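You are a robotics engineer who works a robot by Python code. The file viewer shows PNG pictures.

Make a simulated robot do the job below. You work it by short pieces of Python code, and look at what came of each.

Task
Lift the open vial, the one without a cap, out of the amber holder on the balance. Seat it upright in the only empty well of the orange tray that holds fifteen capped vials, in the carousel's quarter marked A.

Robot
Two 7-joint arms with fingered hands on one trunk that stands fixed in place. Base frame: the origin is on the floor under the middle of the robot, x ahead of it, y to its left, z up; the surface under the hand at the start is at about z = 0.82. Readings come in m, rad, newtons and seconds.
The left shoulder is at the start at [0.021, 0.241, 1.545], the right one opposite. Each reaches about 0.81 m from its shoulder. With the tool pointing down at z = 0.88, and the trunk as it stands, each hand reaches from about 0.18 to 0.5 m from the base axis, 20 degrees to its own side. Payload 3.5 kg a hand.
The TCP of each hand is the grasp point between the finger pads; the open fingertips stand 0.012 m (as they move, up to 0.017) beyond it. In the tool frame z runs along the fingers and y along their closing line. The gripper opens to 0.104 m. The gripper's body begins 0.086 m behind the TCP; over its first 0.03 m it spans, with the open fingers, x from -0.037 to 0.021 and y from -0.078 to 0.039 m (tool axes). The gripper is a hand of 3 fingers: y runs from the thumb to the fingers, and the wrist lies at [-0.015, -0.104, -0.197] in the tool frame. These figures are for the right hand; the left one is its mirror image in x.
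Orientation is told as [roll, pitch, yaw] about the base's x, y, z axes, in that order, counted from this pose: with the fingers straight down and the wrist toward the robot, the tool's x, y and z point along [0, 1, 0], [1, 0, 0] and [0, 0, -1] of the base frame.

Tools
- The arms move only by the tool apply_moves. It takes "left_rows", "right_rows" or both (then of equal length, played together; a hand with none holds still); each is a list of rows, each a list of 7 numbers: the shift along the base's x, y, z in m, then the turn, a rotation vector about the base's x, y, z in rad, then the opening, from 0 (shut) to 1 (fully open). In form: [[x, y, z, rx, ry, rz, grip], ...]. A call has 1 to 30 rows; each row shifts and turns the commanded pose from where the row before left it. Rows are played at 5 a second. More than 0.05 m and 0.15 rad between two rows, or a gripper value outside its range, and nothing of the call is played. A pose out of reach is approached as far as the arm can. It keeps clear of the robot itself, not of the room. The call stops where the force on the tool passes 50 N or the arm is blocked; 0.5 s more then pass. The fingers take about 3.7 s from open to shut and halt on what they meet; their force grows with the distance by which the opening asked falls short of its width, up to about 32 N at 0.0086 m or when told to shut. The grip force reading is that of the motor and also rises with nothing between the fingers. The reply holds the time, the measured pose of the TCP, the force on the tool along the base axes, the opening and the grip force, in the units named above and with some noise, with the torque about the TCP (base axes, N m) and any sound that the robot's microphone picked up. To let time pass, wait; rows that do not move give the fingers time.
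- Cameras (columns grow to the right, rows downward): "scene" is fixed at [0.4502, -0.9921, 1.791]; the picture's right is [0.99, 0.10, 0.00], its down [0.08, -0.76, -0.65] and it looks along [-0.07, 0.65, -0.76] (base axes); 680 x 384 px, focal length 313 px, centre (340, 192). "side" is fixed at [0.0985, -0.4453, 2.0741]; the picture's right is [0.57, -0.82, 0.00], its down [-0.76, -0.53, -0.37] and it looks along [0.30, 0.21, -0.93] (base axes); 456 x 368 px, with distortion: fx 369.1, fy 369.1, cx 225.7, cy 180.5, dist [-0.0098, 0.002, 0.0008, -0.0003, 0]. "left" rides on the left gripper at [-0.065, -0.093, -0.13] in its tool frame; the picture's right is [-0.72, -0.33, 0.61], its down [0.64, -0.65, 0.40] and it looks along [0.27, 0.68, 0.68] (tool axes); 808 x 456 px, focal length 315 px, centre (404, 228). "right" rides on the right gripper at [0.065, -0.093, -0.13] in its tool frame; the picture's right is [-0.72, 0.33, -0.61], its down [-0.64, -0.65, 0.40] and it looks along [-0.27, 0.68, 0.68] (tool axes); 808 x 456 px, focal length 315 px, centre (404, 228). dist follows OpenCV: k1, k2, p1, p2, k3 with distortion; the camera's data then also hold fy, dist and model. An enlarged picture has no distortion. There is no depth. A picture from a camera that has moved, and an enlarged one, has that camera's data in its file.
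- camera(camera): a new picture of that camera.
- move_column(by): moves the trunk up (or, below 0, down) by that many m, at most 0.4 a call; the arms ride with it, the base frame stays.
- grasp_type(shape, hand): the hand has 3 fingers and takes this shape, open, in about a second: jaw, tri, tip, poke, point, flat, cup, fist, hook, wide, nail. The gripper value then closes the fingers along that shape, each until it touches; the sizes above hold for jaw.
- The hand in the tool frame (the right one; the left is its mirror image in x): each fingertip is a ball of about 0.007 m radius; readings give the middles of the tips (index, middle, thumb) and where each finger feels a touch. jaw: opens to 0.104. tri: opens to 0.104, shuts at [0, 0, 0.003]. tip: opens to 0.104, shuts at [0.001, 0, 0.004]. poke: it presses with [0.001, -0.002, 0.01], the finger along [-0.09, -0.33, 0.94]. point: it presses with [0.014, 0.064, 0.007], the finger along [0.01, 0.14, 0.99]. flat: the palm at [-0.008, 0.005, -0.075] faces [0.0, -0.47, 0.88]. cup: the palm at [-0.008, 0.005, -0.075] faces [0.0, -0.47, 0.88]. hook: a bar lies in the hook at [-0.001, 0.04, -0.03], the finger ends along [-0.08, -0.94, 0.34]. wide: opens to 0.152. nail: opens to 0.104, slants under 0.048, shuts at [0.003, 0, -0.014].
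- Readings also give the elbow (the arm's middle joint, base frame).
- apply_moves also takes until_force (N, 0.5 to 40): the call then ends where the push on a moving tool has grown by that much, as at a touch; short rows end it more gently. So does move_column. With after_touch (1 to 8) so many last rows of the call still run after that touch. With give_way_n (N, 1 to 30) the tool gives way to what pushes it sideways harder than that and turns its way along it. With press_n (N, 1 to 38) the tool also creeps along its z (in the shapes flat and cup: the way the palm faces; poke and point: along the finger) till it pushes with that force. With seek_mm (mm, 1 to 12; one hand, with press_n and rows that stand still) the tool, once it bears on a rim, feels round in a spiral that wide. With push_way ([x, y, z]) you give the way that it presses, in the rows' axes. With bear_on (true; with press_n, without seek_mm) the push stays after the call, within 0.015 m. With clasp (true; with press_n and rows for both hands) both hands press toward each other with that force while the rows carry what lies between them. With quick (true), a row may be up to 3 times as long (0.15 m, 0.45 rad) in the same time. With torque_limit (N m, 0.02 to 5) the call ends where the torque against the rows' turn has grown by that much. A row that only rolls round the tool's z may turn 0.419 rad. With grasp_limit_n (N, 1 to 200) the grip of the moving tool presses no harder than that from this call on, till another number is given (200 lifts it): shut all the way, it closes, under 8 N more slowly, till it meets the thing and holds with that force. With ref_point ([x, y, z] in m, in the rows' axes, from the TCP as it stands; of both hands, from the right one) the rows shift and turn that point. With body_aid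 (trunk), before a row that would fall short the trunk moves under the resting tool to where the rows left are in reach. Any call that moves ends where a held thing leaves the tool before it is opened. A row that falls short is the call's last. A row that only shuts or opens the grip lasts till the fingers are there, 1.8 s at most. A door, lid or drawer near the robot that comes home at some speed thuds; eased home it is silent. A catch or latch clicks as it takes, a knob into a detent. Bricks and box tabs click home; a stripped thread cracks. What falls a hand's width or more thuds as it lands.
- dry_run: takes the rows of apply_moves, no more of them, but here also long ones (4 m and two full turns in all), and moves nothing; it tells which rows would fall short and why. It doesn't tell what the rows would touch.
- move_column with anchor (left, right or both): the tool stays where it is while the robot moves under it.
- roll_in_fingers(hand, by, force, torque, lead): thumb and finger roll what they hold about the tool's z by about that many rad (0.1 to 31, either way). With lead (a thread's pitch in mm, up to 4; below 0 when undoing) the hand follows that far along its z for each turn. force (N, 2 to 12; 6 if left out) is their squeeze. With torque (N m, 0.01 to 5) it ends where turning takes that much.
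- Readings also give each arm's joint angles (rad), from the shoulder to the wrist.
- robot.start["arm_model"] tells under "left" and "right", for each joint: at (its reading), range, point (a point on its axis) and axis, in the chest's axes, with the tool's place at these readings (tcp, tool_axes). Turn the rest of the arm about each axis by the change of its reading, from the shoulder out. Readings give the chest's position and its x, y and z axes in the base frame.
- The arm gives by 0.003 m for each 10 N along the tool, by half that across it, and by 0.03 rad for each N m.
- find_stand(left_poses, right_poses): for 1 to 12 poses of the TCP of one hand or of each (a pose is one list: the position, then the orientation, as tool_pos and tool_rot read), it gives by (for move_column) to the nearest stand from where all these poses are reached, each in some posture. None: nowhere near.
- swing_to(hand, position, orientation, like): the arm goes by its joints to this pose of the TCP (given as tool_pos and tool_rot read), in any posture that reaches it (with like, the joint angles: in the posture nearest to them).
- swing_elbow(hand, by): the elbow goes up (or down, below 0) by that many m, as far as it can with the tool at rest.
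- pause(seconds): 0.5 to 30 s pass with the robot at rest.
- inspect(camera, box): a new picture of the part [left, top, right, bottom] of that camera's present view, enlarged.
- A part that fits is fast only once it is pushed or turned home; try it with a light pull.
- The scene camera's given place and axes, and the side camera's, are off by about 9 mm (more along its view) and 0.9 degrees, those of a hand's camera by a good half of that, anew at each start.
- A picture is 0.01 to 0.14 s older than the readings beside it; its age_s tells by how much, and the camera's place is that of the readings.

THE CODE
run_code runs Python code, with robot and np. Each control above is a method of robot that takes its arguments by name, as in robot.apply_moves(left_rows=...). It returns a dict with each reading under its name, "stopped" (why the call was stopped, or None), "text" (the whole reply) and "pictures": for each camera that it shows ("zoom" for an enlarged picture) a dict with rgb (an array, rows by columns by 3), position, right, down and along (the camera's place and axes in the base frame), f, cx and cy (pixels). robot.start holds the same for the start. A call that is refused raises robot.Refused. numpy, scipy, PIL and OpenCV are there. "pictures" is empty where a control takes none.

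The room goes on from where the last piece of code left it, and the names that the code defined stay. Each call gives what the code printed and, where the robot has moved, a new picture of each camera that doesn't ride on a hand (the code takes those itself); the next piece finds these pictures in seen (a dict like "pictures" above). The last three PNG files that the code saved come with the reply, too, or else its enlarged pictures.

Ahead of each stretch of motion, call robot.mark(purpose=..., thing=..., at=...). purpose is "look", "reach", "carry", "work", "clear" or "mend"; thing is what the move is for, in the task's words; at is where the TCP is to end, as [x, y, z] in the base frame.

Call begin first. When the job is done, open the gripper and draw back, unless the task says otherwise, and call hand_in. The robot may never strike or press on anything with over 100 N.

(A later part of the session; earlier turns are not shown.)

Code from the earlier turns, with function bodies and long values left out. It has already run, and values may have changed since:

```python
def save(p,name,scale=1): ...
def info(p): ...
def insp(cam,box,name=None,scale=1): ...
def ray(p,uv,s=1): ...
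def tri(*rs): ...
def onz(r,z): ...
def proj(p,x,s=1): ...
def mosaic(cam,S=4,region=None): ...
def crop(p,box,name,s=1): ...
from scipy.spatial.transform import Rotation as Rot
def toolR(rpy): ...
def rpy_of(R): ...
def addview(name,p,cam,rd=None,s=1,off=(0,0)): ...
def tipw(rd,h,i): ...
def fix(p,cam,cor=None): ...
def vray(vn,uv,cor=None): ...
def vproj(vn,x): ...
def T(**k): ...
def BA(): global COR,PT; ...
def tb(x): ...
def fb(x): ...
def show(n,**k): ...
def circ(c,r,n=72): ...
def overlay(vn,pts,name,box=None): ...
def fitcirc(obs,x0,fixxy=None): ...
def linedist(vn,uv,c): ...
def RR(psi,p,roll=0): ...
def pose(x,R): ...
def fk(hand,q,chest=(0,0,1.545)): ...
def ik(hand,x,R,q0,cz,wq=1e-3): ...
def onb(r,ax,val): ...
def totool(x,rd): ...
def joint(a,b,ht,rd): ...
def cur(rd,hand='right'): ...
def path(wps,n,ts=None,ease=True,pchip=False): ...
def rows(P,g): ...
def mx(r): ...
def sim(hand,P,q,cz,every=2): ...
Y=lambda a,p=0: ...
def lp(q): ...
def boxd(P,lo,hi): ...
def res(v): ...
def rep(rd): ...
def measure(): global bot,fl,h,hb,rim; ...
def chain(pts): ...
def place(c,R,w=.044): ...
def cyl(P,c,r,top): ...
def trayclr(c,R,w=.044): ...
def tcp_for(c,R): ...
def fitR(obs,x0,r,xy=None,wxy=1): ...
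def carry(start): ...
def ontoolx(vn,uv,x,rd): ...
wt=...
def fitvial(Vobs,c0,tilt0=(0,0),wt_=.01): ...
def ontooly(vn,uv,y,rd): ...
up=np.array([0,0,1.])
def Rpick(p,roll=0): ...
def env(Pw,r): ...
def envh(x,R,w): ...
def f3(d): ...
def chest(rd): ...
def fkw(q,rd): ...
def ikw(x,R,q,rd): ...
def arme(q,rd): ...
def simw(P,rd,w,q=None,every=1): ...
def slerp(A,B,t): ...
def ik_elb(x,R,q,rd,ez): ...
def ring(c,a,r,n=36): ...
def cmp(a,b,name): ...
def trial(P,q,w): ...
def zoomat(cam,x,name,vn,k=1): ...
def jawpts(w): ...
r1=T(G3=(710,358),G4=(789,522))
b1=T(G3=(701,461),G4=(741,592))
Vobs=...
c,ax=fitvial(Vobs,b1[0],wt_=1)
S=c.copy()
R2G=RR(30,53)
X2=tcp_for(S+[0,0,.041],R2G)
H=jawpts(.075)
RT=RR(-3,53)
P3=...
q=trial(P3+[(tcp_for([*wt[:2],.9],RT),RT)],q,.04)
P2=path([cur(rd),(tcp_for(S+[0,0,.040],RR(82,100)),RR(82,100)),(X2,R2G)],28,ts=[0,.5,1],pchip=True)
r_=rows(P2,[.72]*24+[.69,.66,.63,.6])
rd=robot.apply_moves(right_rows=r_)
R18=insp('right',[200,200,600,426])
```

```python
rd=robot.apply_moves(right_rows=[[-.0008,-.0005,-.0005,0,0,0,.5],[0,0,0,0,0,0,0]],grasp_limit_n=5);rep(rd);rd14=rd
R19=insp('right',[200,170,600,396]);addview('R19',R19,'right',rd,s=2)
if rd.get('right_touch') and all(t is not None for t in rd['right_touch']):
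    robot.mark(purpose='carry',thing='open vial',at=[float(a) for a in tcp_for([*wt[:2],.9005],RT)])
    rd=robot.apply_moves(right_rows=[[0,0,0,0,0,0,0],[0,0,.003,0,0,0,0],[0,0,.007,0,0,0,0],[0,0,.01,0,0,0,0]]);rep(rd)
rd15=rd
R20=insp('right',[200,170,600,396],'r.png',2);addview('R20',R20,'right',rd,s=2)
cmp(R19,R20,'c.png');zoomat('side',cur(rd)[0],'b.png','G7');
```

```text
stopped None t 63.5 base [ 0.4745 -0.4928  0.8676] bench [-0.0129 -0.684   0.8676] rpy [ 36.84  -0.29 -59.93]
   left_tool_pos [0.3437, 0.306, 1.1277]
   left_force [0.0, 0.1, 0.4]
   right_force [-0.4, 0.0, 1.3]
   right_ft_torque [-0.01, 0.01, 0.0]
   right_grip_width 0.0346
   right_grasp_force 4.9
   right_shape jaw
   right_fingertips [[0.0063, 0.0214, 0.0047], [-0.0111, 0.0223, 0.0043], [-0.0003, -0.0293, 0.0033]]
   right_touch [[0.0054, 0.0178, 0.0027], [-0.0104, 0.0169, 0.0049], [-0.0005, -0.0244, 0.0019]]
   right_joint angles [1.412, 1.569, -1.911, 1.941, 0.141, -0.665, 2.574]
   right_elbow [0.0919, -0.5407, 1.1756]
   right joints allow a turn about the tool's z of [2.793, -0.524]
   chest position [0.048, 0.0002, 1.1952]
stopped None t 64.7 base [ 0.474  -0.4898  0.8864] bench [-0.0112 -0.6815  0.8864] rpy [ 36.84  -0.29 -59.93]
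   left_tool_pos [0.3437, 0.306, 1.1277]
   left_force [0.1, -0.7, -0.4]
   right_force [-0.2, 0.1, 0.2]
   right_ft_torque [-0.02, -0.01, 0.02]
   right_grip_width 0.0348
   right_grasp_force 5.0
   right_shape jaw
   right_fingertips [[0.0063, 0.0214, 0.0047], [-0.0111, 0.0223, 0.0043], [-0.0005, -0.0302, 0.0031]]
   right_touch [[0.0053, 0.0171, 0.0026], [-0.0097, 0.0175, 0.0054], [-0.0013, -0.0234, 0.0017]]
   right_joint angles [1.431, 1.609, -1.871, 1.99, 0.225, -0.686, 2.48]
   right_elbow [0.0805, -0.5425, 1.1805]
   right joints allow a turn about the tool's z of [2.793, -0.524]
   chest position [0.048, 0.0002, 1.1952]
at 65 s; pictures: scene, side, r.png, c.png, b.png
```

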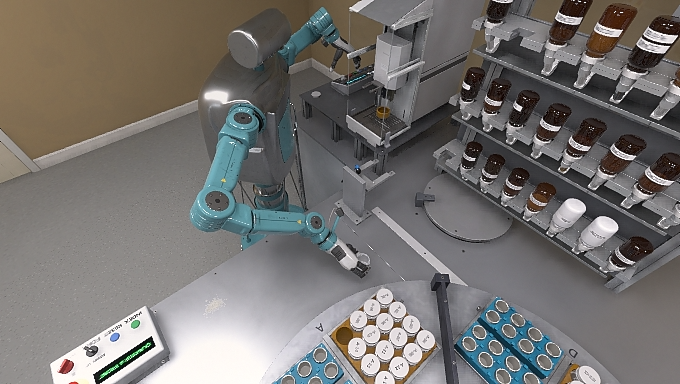

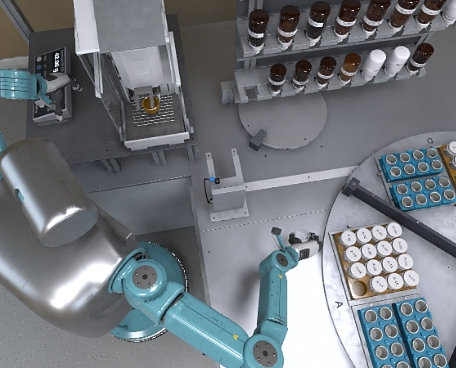

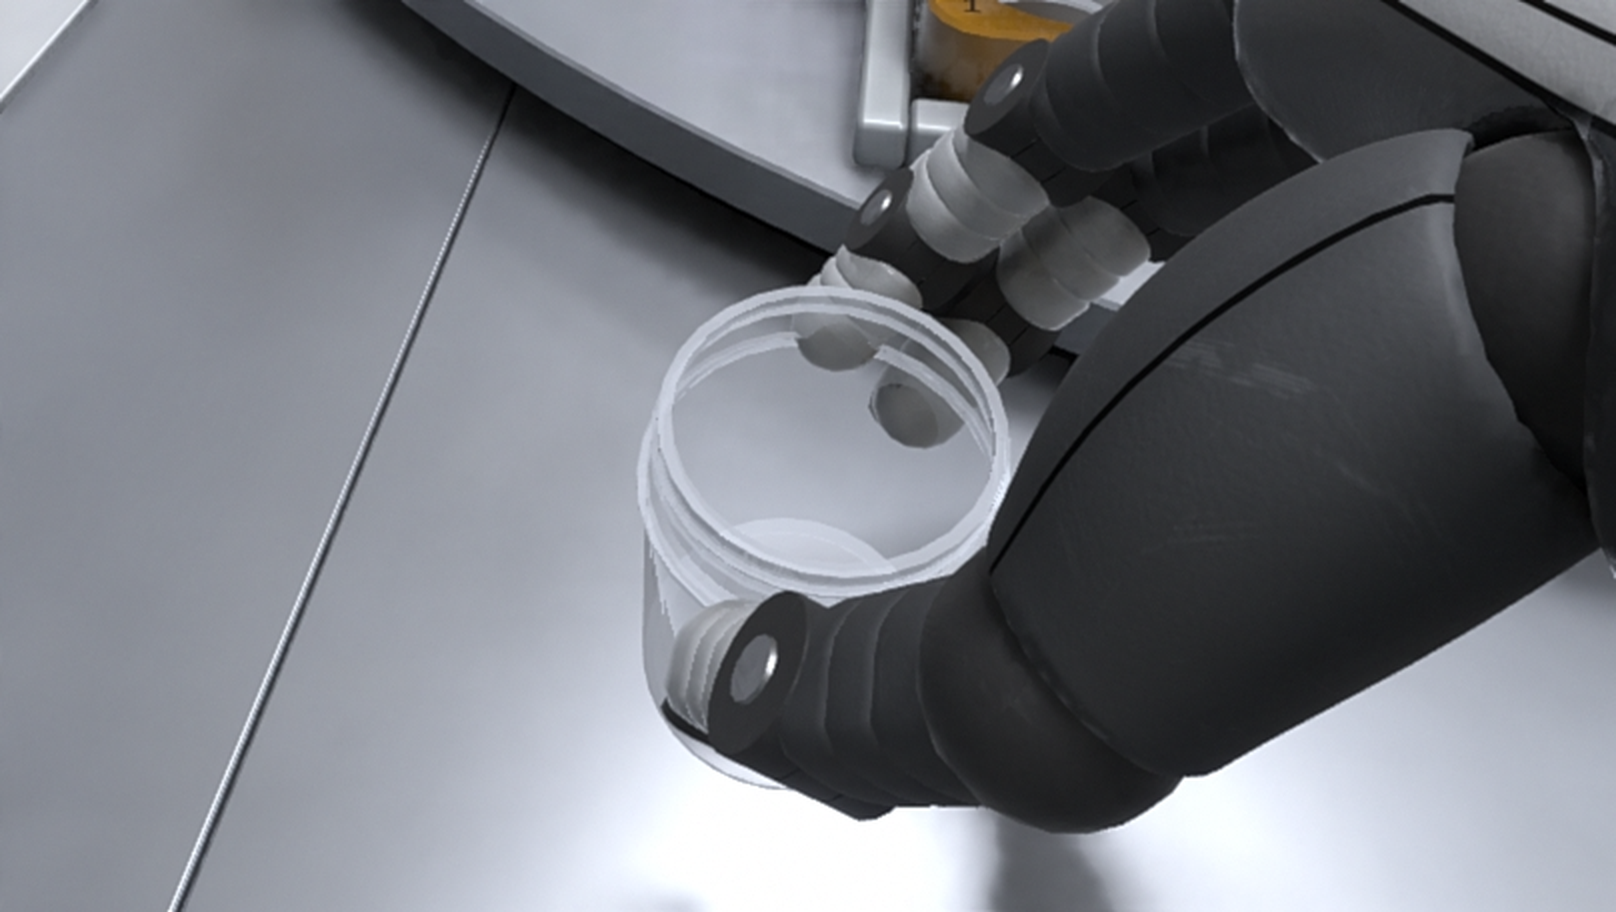

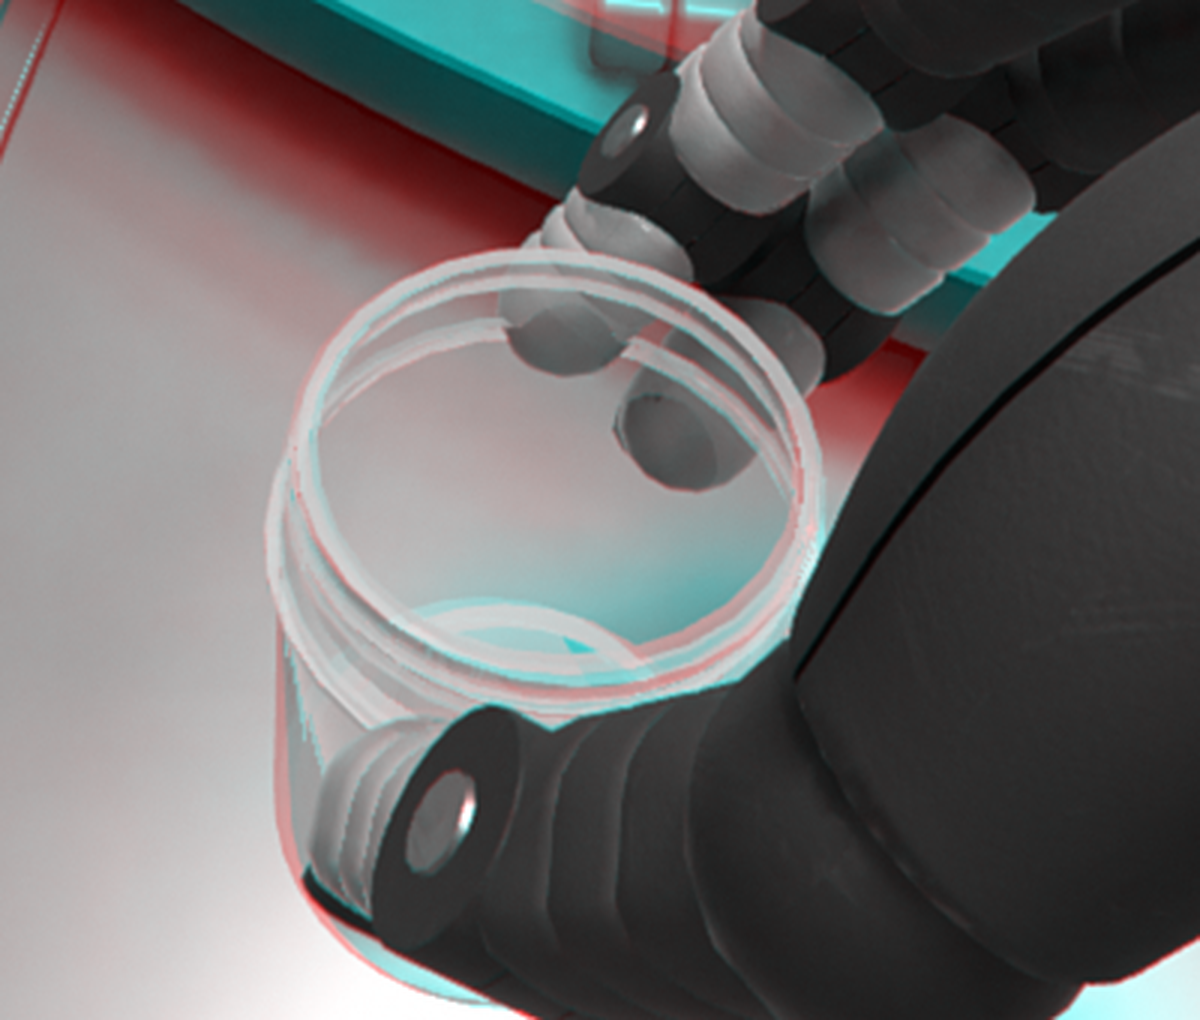

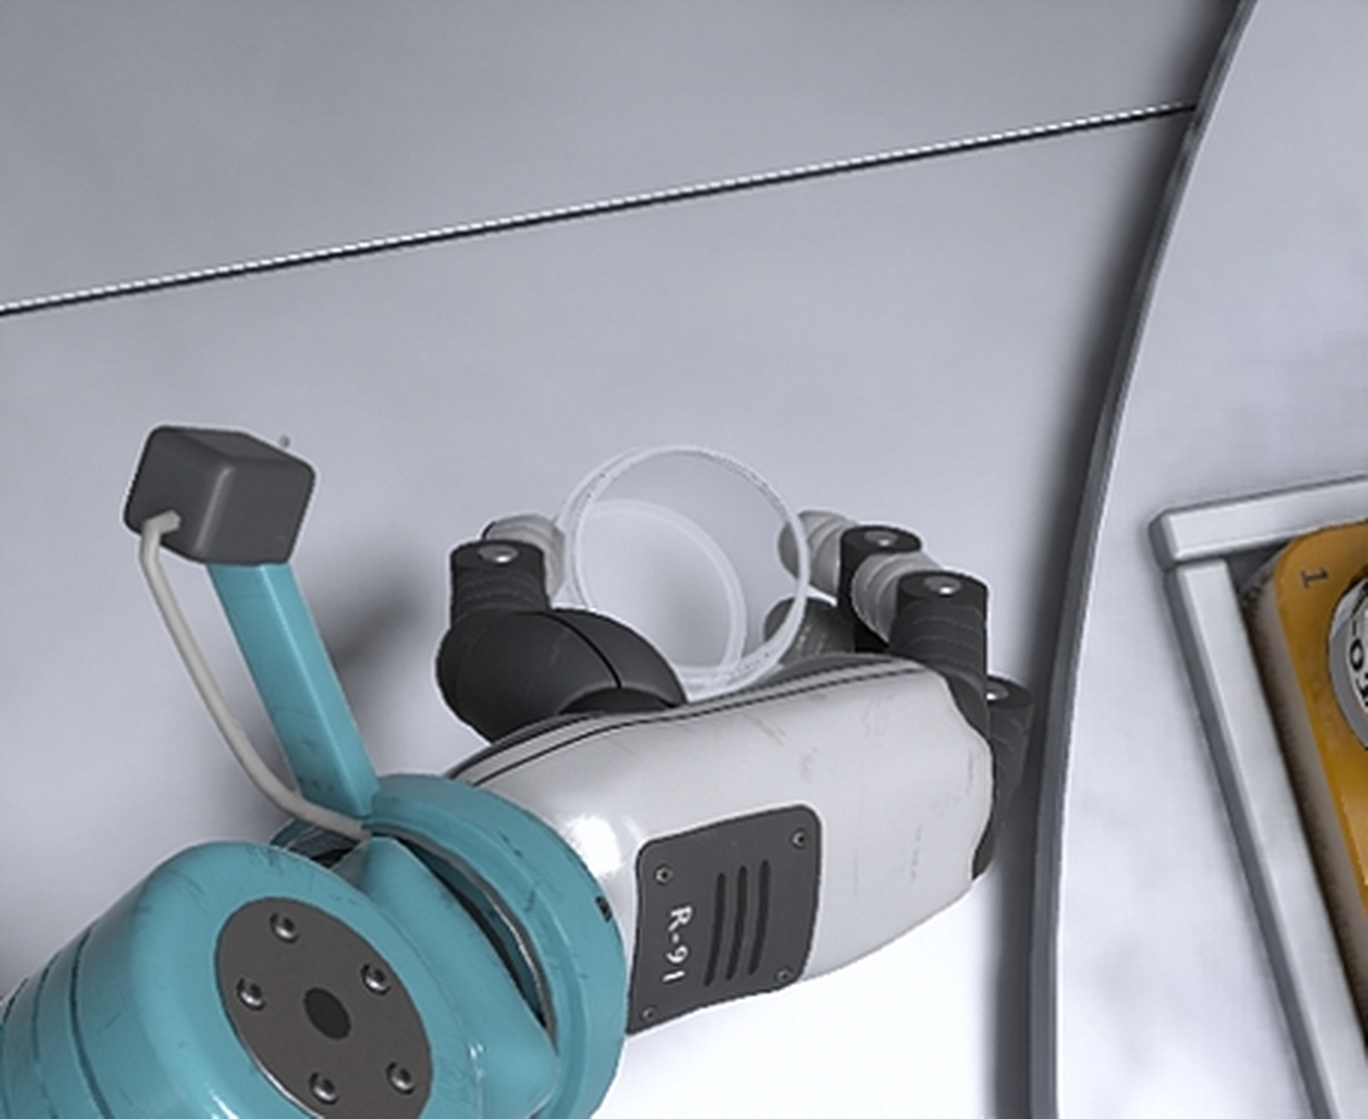

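```python
Vh=dict(rim=[(657,410),(675,355),(730,305),(810,285),(900,301),(970,350),(1005,420),(1000,490),(950,550),(880,575),(800,574),(720,535),(670,470)],bot=[(644,665),(665,722),(720,772),(775,788),(790,517),(850,535),(890,565)])
Vobs=dict(rim={'R20':Vh['rim'],'G7':[(575,555),(610,472),(690,444),(772,480),(808,570),(780,645)]},bot={'R20':Vh['bot'],'G7':[(630,498),(700,530),(742,600),(742,650)]})
c,ax=fitvial(Vobs,cur(rd)[0]+[0,0,-.045]);FT=totool(c,rd);AT=ax@cur(rd)[1];print(FT,AT)
def upright(R):
    a=R@AT;v=np.cross(a,up);return Rot.from_rotvec(v).as_matrix()@R
RT=upright(RR(-3.5,53));print(np.degrees(rpy_of(RT)))
def tcpfoot(z,R=None):
    R=RT if R is None else R;return np.array([*wt[:2],z])-R@FT
x_,R_=cur(rd)
P3=path([(x_,R_),(np.array([.455,-.525,.93]),slerp(R_,RT,.2)),(np.array([.425,-.63,.977]),slerp(R_,RT,.7)),(tcpfoot(.93),RT)],20,pchip=True)
r_=rows(P3,0);print(mx(r_))
H=jawpts(.038)
print('caps clr',min((boxd(tb(x+H[:,:3]@R.T),[-.5,-1.1,.8],[-.02,-.785,.921])-H[:,3]).min() for x,R in P3),min(boxd(tb(circ(x+R@FT,.023)),[-.5,-1.1,.8],[-.02,-.785,.921]).min() for x,R in P3))
t_=robot.dry_run(right_rows=r_+[[0,0,-.07,0,0,0,0]])['text'];print(t_);assert t_.startswith('every row')
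rd=robot.apply_moves(right_rows=r_);rep(rd);print('err',cur(rd)[0]-P3[-1][0]);rd16=rd
R21=insp('right',[200,170,600,396]);addview('R21',R21,'right',rd,s=2)
cmp(R20,R21,'c.png')
R22=insp('right',[150,230,550,456],'r.png',2);addview('R22',R22,'right',rd,s=2)
zoomat('side',cur(rd)[0]+[0,0,-.04],'b.png','G9');
```

```text
foot [ 0.4748 -0.4873  0.8415] [-0.0088 -0.6804  0.8415] axis [-0.0504 -0.0277  0.9983] 0.0006
[-0.0253 -0.0019  0.0371] [ 0.5526  0.0037 -0.8334]
[ 33.547   -0.2113 -93.4936]
(np.float64(0.0184), np.float64(0.046))
caps clr 0.037638888990752635 0.009000000000000008
every row is in reach
right fingertips at the last pose, as now bent (base frame): [[0.44, -0.75, 0.906], [0.426, -0.749, 0.896], [0.438, -0.698, 0.903]]
stopped None t 69.2 base [ 0.434  -0.7289  0.9748] bench [-0.2085 -0.8223  0.9748] rpy [ 33.86   0.11 -93.68]
   left_tool_pos [0.3438, 0.306, 1.1277]
   left_force [-0.2, -0.3, 0.3]
   right_force [-0.1, -0.4, 0.0]
   right_ft_torque [-0.01, -0.02, -0.02]
   right_grip_width 0.0348
   right_grasp_force 5.4
   right_shape jaw
   right_fingertips [[0.0063, 0.0214, 0.0047], [-0.0115, 0.0215, 0.0036], [-0.0005, -0.0302, 0.0031]]
   right_touch [[0.0049, 0.0173, 0.0026], [-0.0101, 0.0154, 0.0046], [-0.0007, -0.0245, 0.0014]]
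   right_joint angles [1.569, 1.707, -1.66, 1.545, 0.796, -0.878, 2.051]
   right_elbow [0.0547, -0.5431, 1.1914]
   right joints allow a turn about the tool's z of [1.571, -2.094]
   chest position [0.048, 0.0002, 1.1952]
err [ 0.0007 -0.0047 -0.0002]
at 69 s; pictures: scene, side, c.png, r.png, b.png
```

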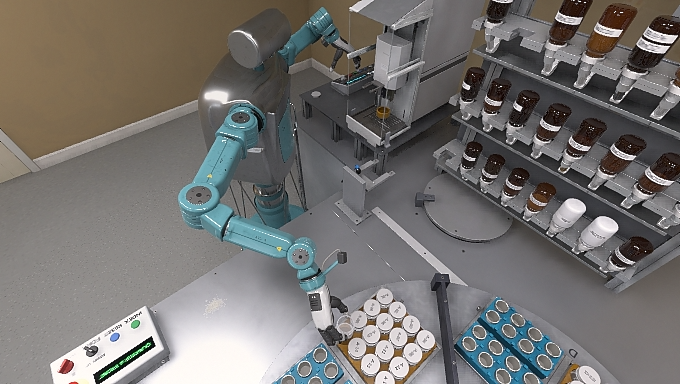

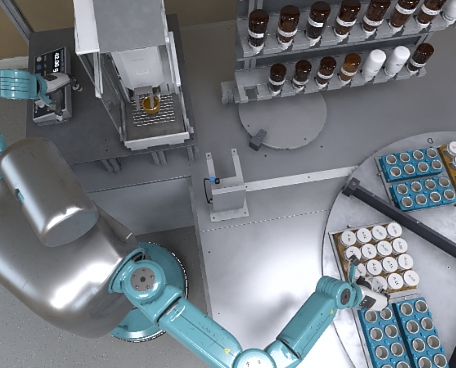

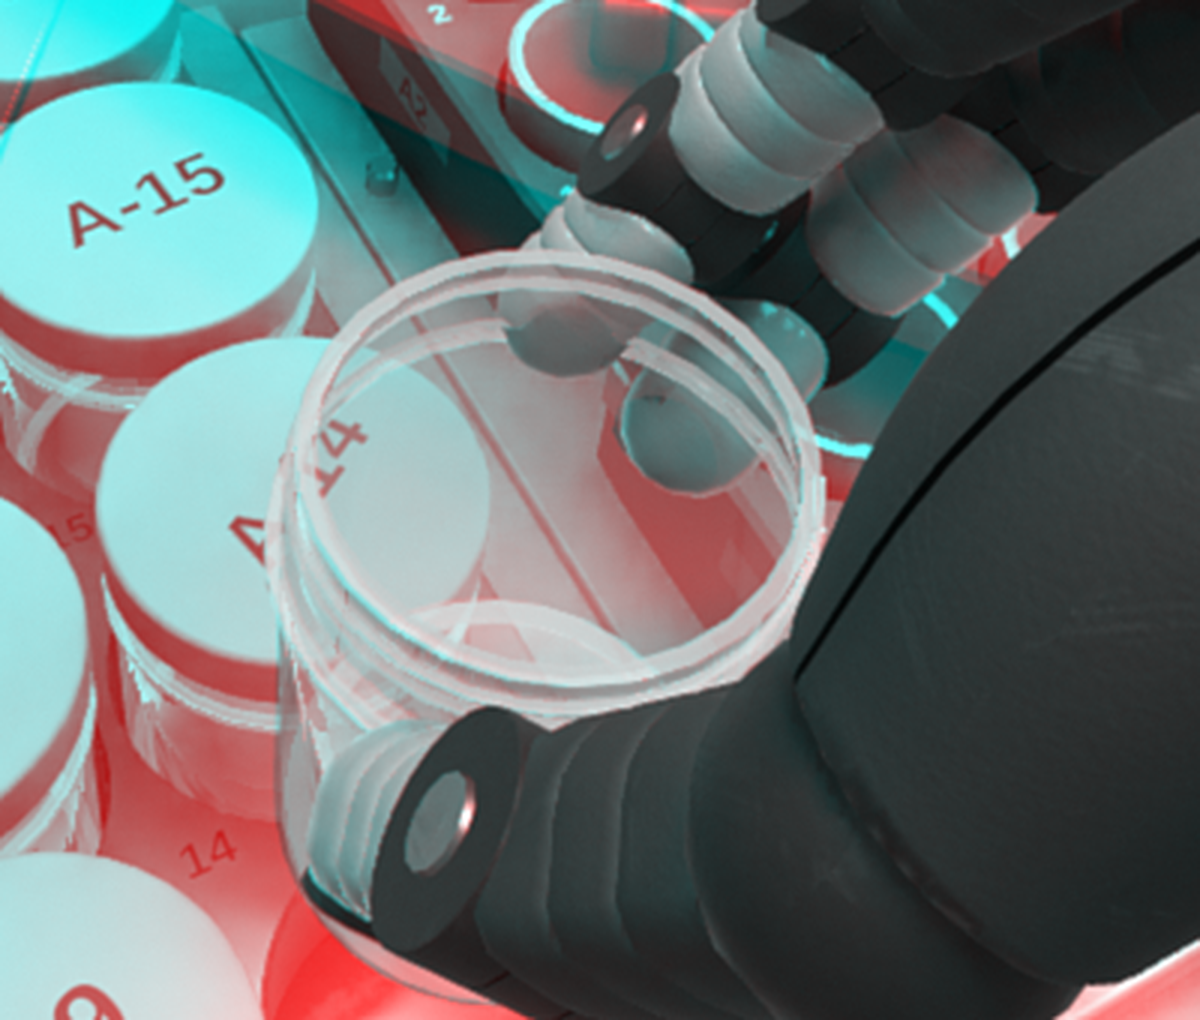

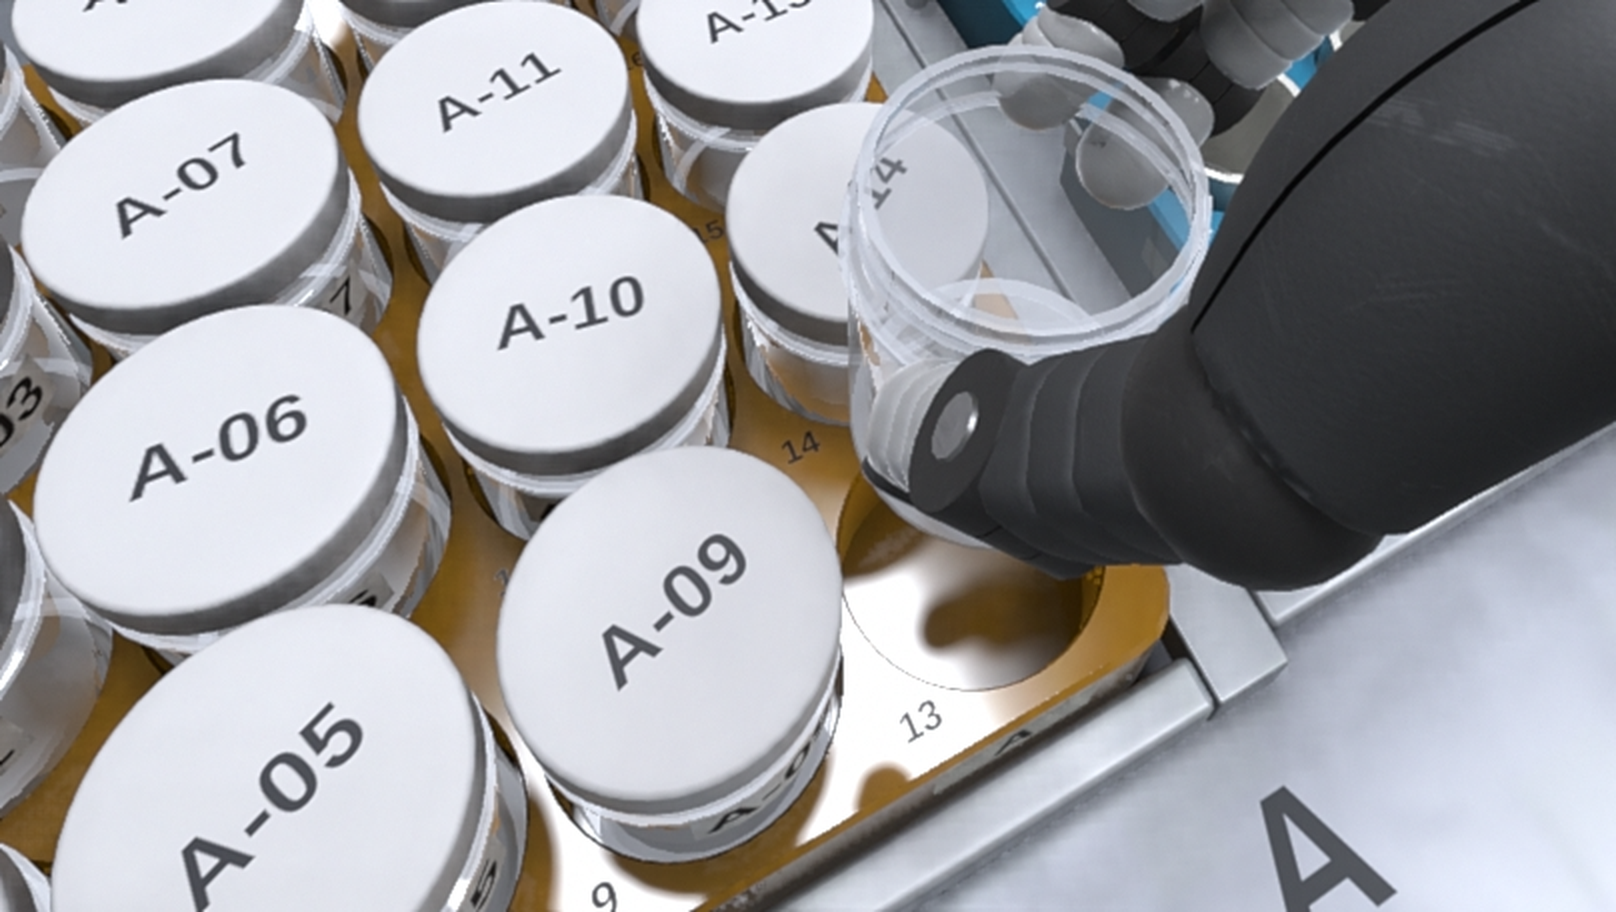

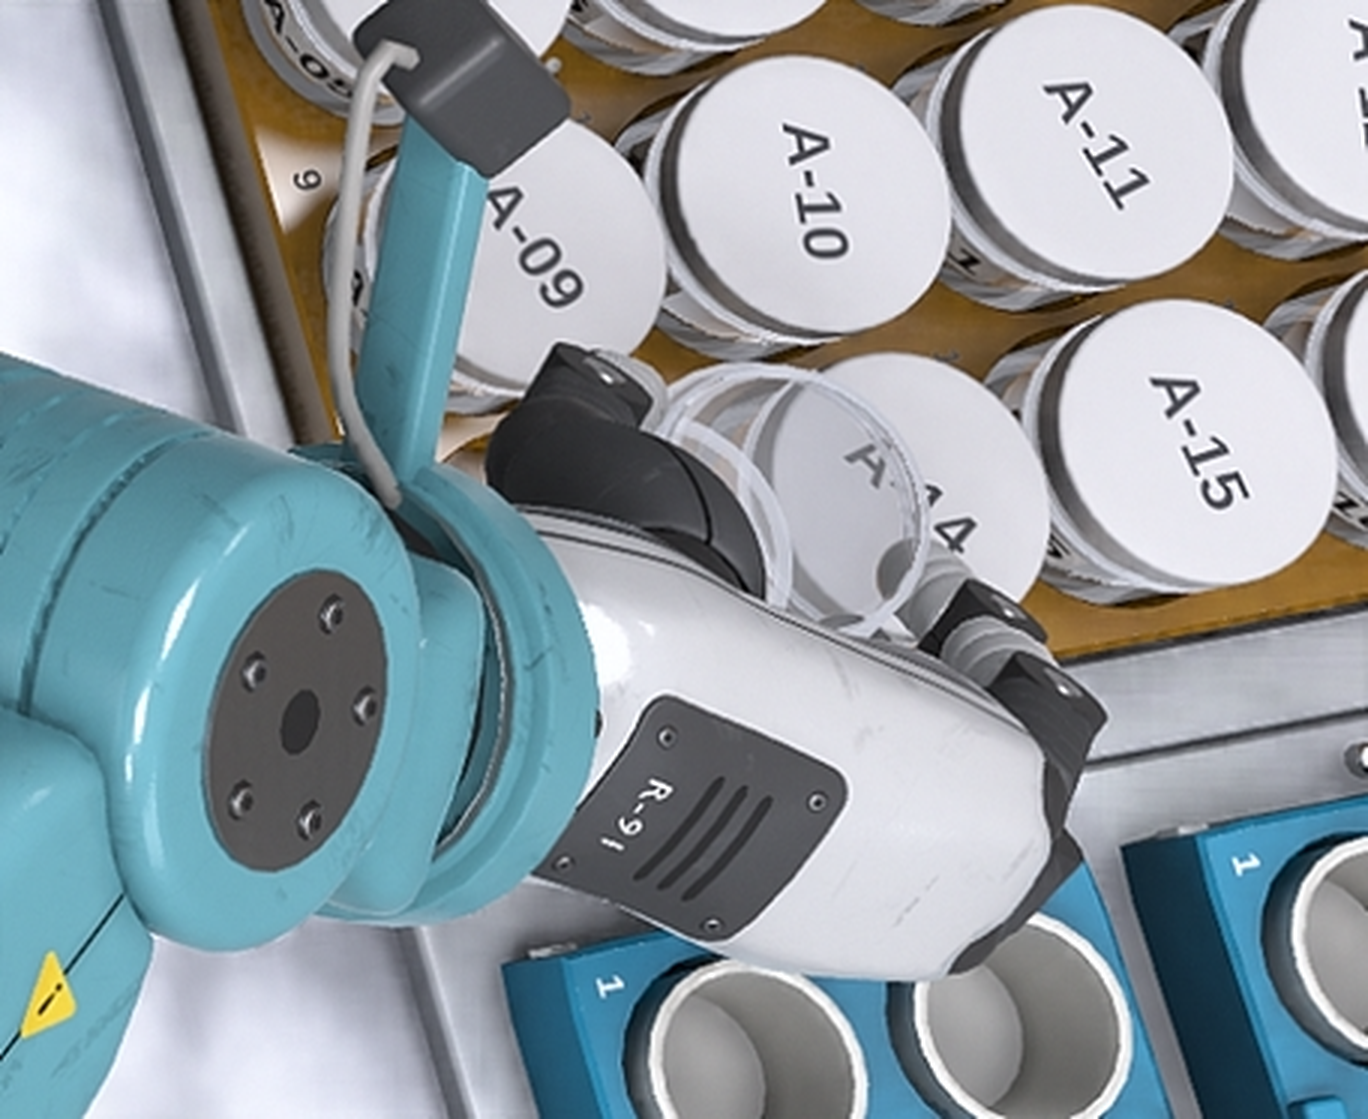

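```python
Vobs=dict(rim={'R21':Vh['rim'],'G9':[(672,400),(760,362),(860,395),(920,475),(925,560),(880,620)]},bot={'R21':Vh['bot'],'G9':[(690,410),(760,470),(792,560),(787,605)]})
c,ax=fitvial(Vobs,cur(rd)[0]+[0,0,-.045]);print(totool(c,rd),ax@cur(rd)[1],'pred',cur(rd)[0]+cur(rd)[1]@FT)
c2,ax2=fitvial(dict(rim={'R21':Vh['rim']},bot={'R21':Vh['bot']}),c)
w2=fitR({'R22':[(843,590),(880,655),(970,690),(1050,665),(1100,600),(1103,570),(838,545),(860,478)]},wt[:3],.0238);print(w2,wt)
k9=fitR({'R22':[(497,640),(565,500),(700,446),(800,490),(842,590),(790,720),(650,801),(540,755)]},PT['c09'],.0235);print(k9,PT['c09'])
print(T(R22=(921,721),C2=(723,177),D2=(284,237)),T(R22=(801,447),D2=(563,187)))
overlay('R22',[circ(wt[:3],.0238),circ(PT['c09'],.0235),circ(PT['c10'],.0235),circ(c,.0221),circ(c+ax*.06,.0212)],'r.png')
zoomat('scene',cur(rd)[0]+[0,0,-.04],'a.png','G8')
overlay('G8',[circ(wt[:3],.0238,36),circ(c,.0221,36),circ(c+ax*.06,.0212,36)],'a.png')
```

```text
foot [ 0.4339 -0.7247  0.9336] [-0.2056 -0.8193  0.9336] axis [0.0007 0.0098 1.    ] 0.0021
[-0.0233 -0.0041  0.034 ] [ 0.5572 -0.0118 -0.8303] pred [ 0.4338 -0.7269  0.9299]
foot [ 0.4344 -0.7272  0.9297] [-0.2071 -0.8214  0.9297] axis [-0.0085  0.002   1.    ] 0.0002
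[-0.2063 -0.817   0.8833] 0.0004
[ 0.4318 -0.7236  0.8833] [ 0.4328 -0.7224  0.8844  0.0241]
[-0.1555 -0.818   0.9191] 0.0005
[ 0.4685 -0.6884  0.9191] [ 0.4686 -0.6866  0.9202]
(array([ 0.4317, -0.693 ,  0.8857]), [0.0008, 0.0003, 0.0009]) (array([ 0.4657, -0.7266,  0.8925]), [0.0, 0.0])
at 69 s; pictures: r.png, a.png
```

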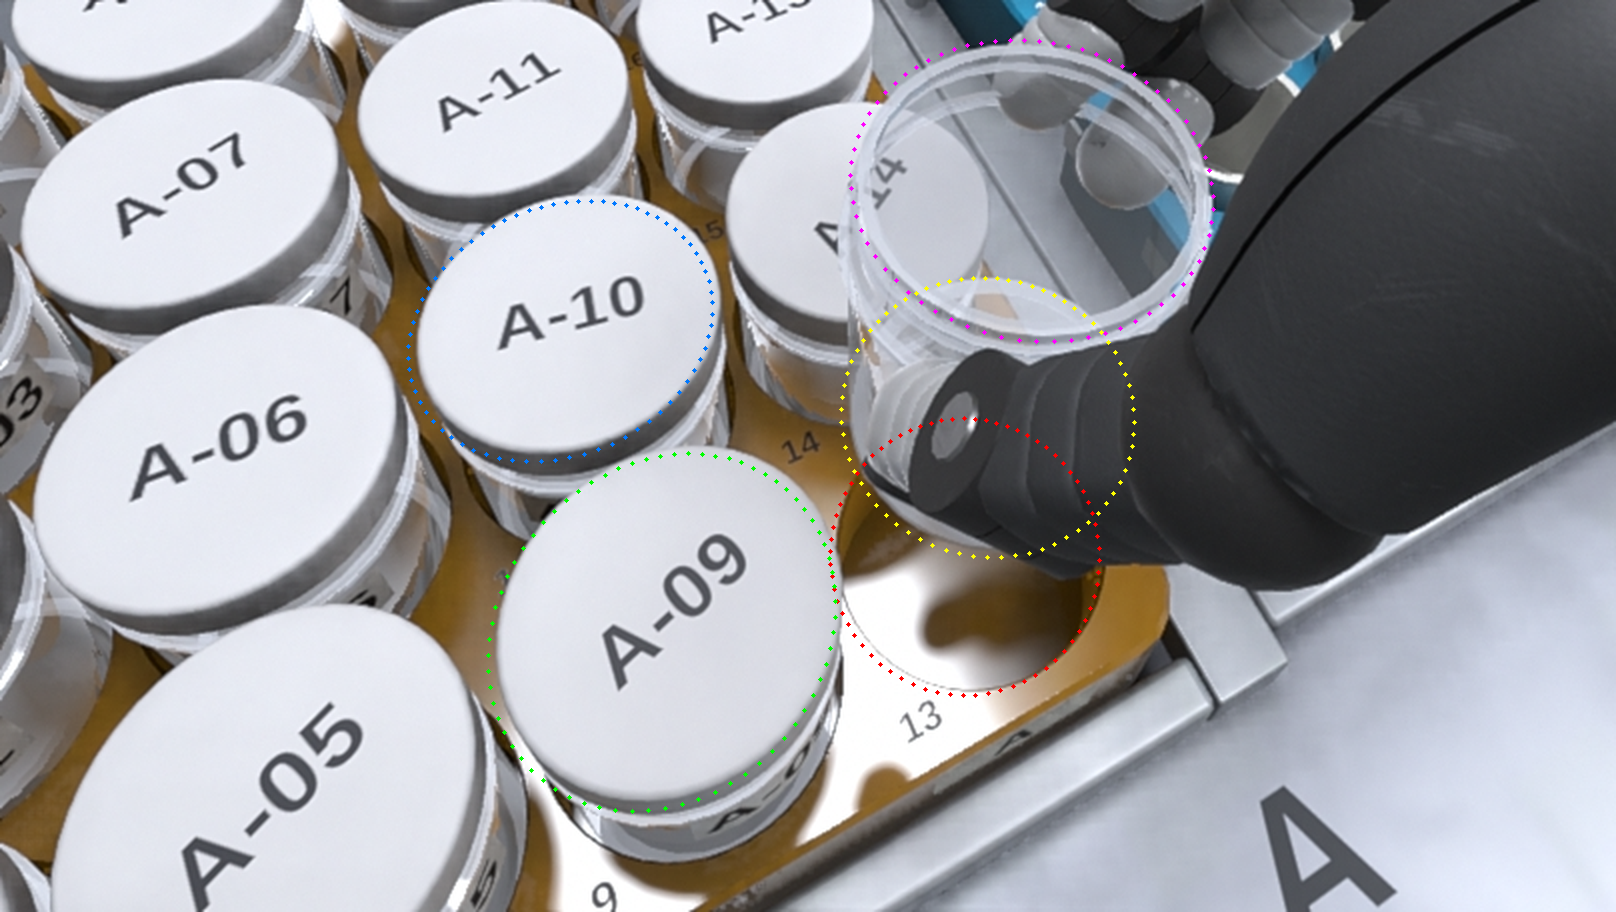

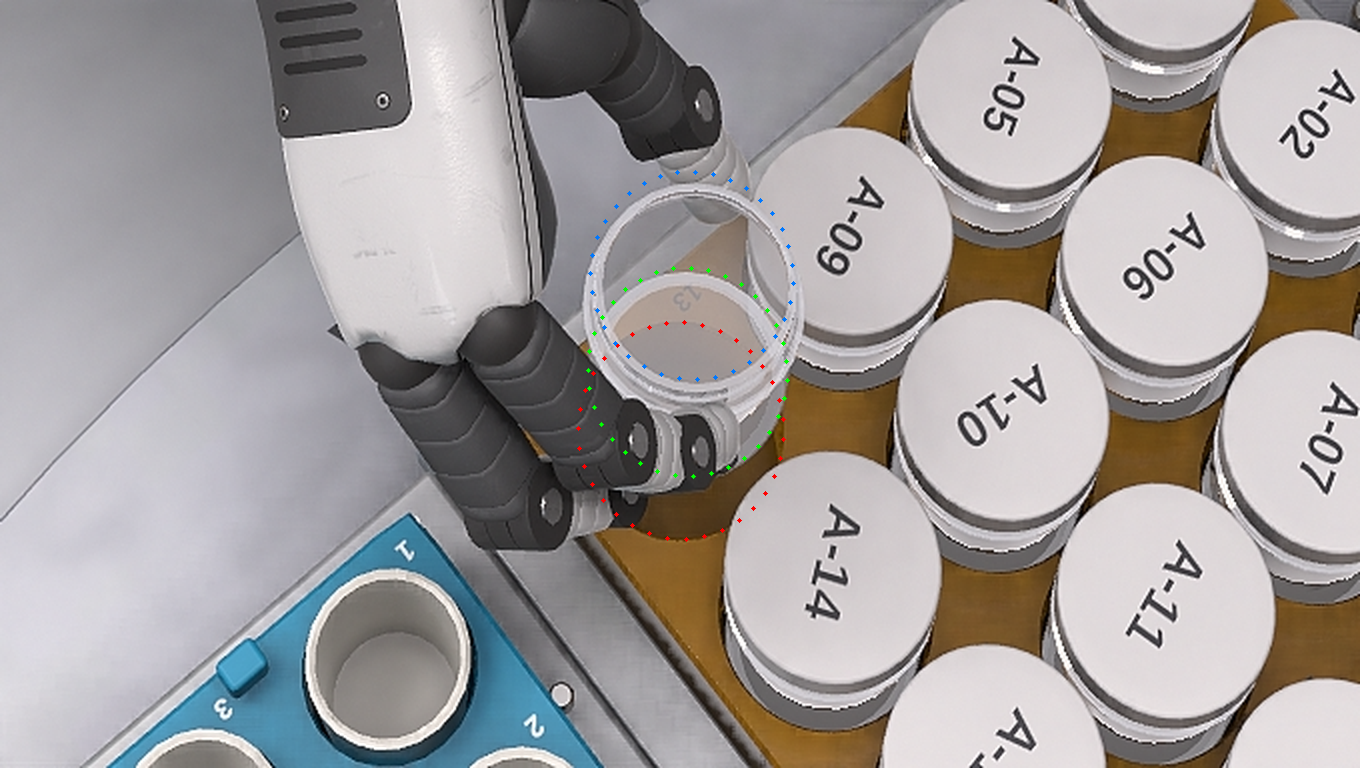

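```python
Vf=dict(rim={'G8':[(590,285),(620,212),(692,183),(765,215),(796,290),(765,362),(692,392),(620,360)],'G9':[(672,400),(760,362),(860,395),(920,475),(925,560),(880,620)]},bot={'G8':[(615,302),(688,271),(755,300),(786,385),(765,442)],'G9':[(690,410),(760,470),(792,560),(787,605)]})
c3,ax3=fitvial(Vf,c);print('corr',wt[:2]-c3[:2],'mid',wt[:2]-(c3+ax3*.03)[:2])
G=np.zeros(3)
for dpsi in (0,1,2):
    R=Rot.from_euler('z',np.radians(dpsi)).as_matrix()@cur(rd)[1]
    o=[]
    for i,(n,r) in enumerate((('c14',.007),('c14',.007),('c09',.0078))):
        t=tcpfoot(.86,R)+R@np.array(rd['right_fingertips'][i]);o.append((round(float(np.linalg.norm(t[:2]-PT[n][:2])-.0236-r),4),round(float(t[2]),4)))
    print(dpsi,o,f3(trayclr(tcpfoot(.86,R),R,.052)))
```

```text
foot [ 0.4345 -0.7248  0.9308] [-0.2052 -0.8197  0.9308] axis [ 0.0041 -0.002   1.    ] 0.0023
corr [-0.0018  0.0023] mid [-0.0019  0.0024]
0 [(0.0013, 0.9045), (0.016, 0.8955), (0.0018, 0.9022)] {'nb': 0.0, 'blue': 0.007, 'cru': 0.008, 'tray': 0.004}
1 [(0.0009, 0.9045), (0.0156, 0.8955), (0.0023, 0.9022)] {'nb': -0.001, 'blue': 0.007, 'cru': 0.009, 'tray': 0.004}
2 [(0.0006, 0.9045), (0.0152, 0.8955), (0.0028, 0.9022)] {'nb': -0.001, 'blue': 0.008, 'cru': 0.009, 'tray': 0.004}
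at 69 s; pictures: none, as the robot has not moved
```

```python
TX=np.array([.4318,-.7259]);x_=cur(rd)[0];d=TX-x_[:2]
r_=[[d[0]/2,d[1]/2,-.004,0,0,0,0]]*2+[[0,0,-.005,0,0,0,0]]*6+[[0,0,-.002,0,0,0,0]]
rd=robot.apply_moves(right_rows=[[float(a) for a in r] for r in r_],until_force=3.5);rep(rd);print('err',cur(rd)[0][:2]-TX);rd17=rd
R23=insp('right',[200,170,600,396]);addview('R23',R23,'right',rd,s=2)
cf=cur(rd)[0]+cur(rd)[1]@totool(c2,rd16)
overlay('R23',[circ(w2,.0238),circ(cf,.0221)],'r.png')
zoomat('scene',wt[:3],'a.png','G10');zoomat('side',wt[:3]+[0,0,.03],'b.png','G11');
```

```text
stopped None t 71.3 base [ 0.4301 -0.7249  0.9352] bench [-0.2085 -0.8167  0.9352] rpy [ 33.86   0.   -93.68]
   left_tool_pos [0.3438, 0.306, 1.1277]
   left_force [-0.5, 0.1, -0.6]
   right_force [-1.0, -0.2, -0.1]
   right_ft_torque [-0.01, -0.01, 0.01]
   right_grip_width 0.0348
   right_grasp_force 5.7
   right_shape jaw
   right_fingertips [[0.0063, 0.0214, 0.0047], [-0.0115, 0.0215, 0.0036], [-0.0005, -0.0302, 0.0031]]
   right_touch [[0.0052, 0.0175, 0.0027], [-0.0104, 0.0161, 0.0052], [-0.0013, -0.0243, 0.0022]]
   right_joint angles [1.504, 1.677, -1.737, 1.522, 0.714, -0.787, 2.197]
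   right_elbow [0.0648, -0.5447, 1.1893]
   right joints allow a turn about the tool's z of [1.571, -1.571]
   chest position [0.048, 0.0002, 1.1952]
err [-0.0017  0.001 ]
at 71 s; pictures: scene, side, r.png, a.png, b.png
```

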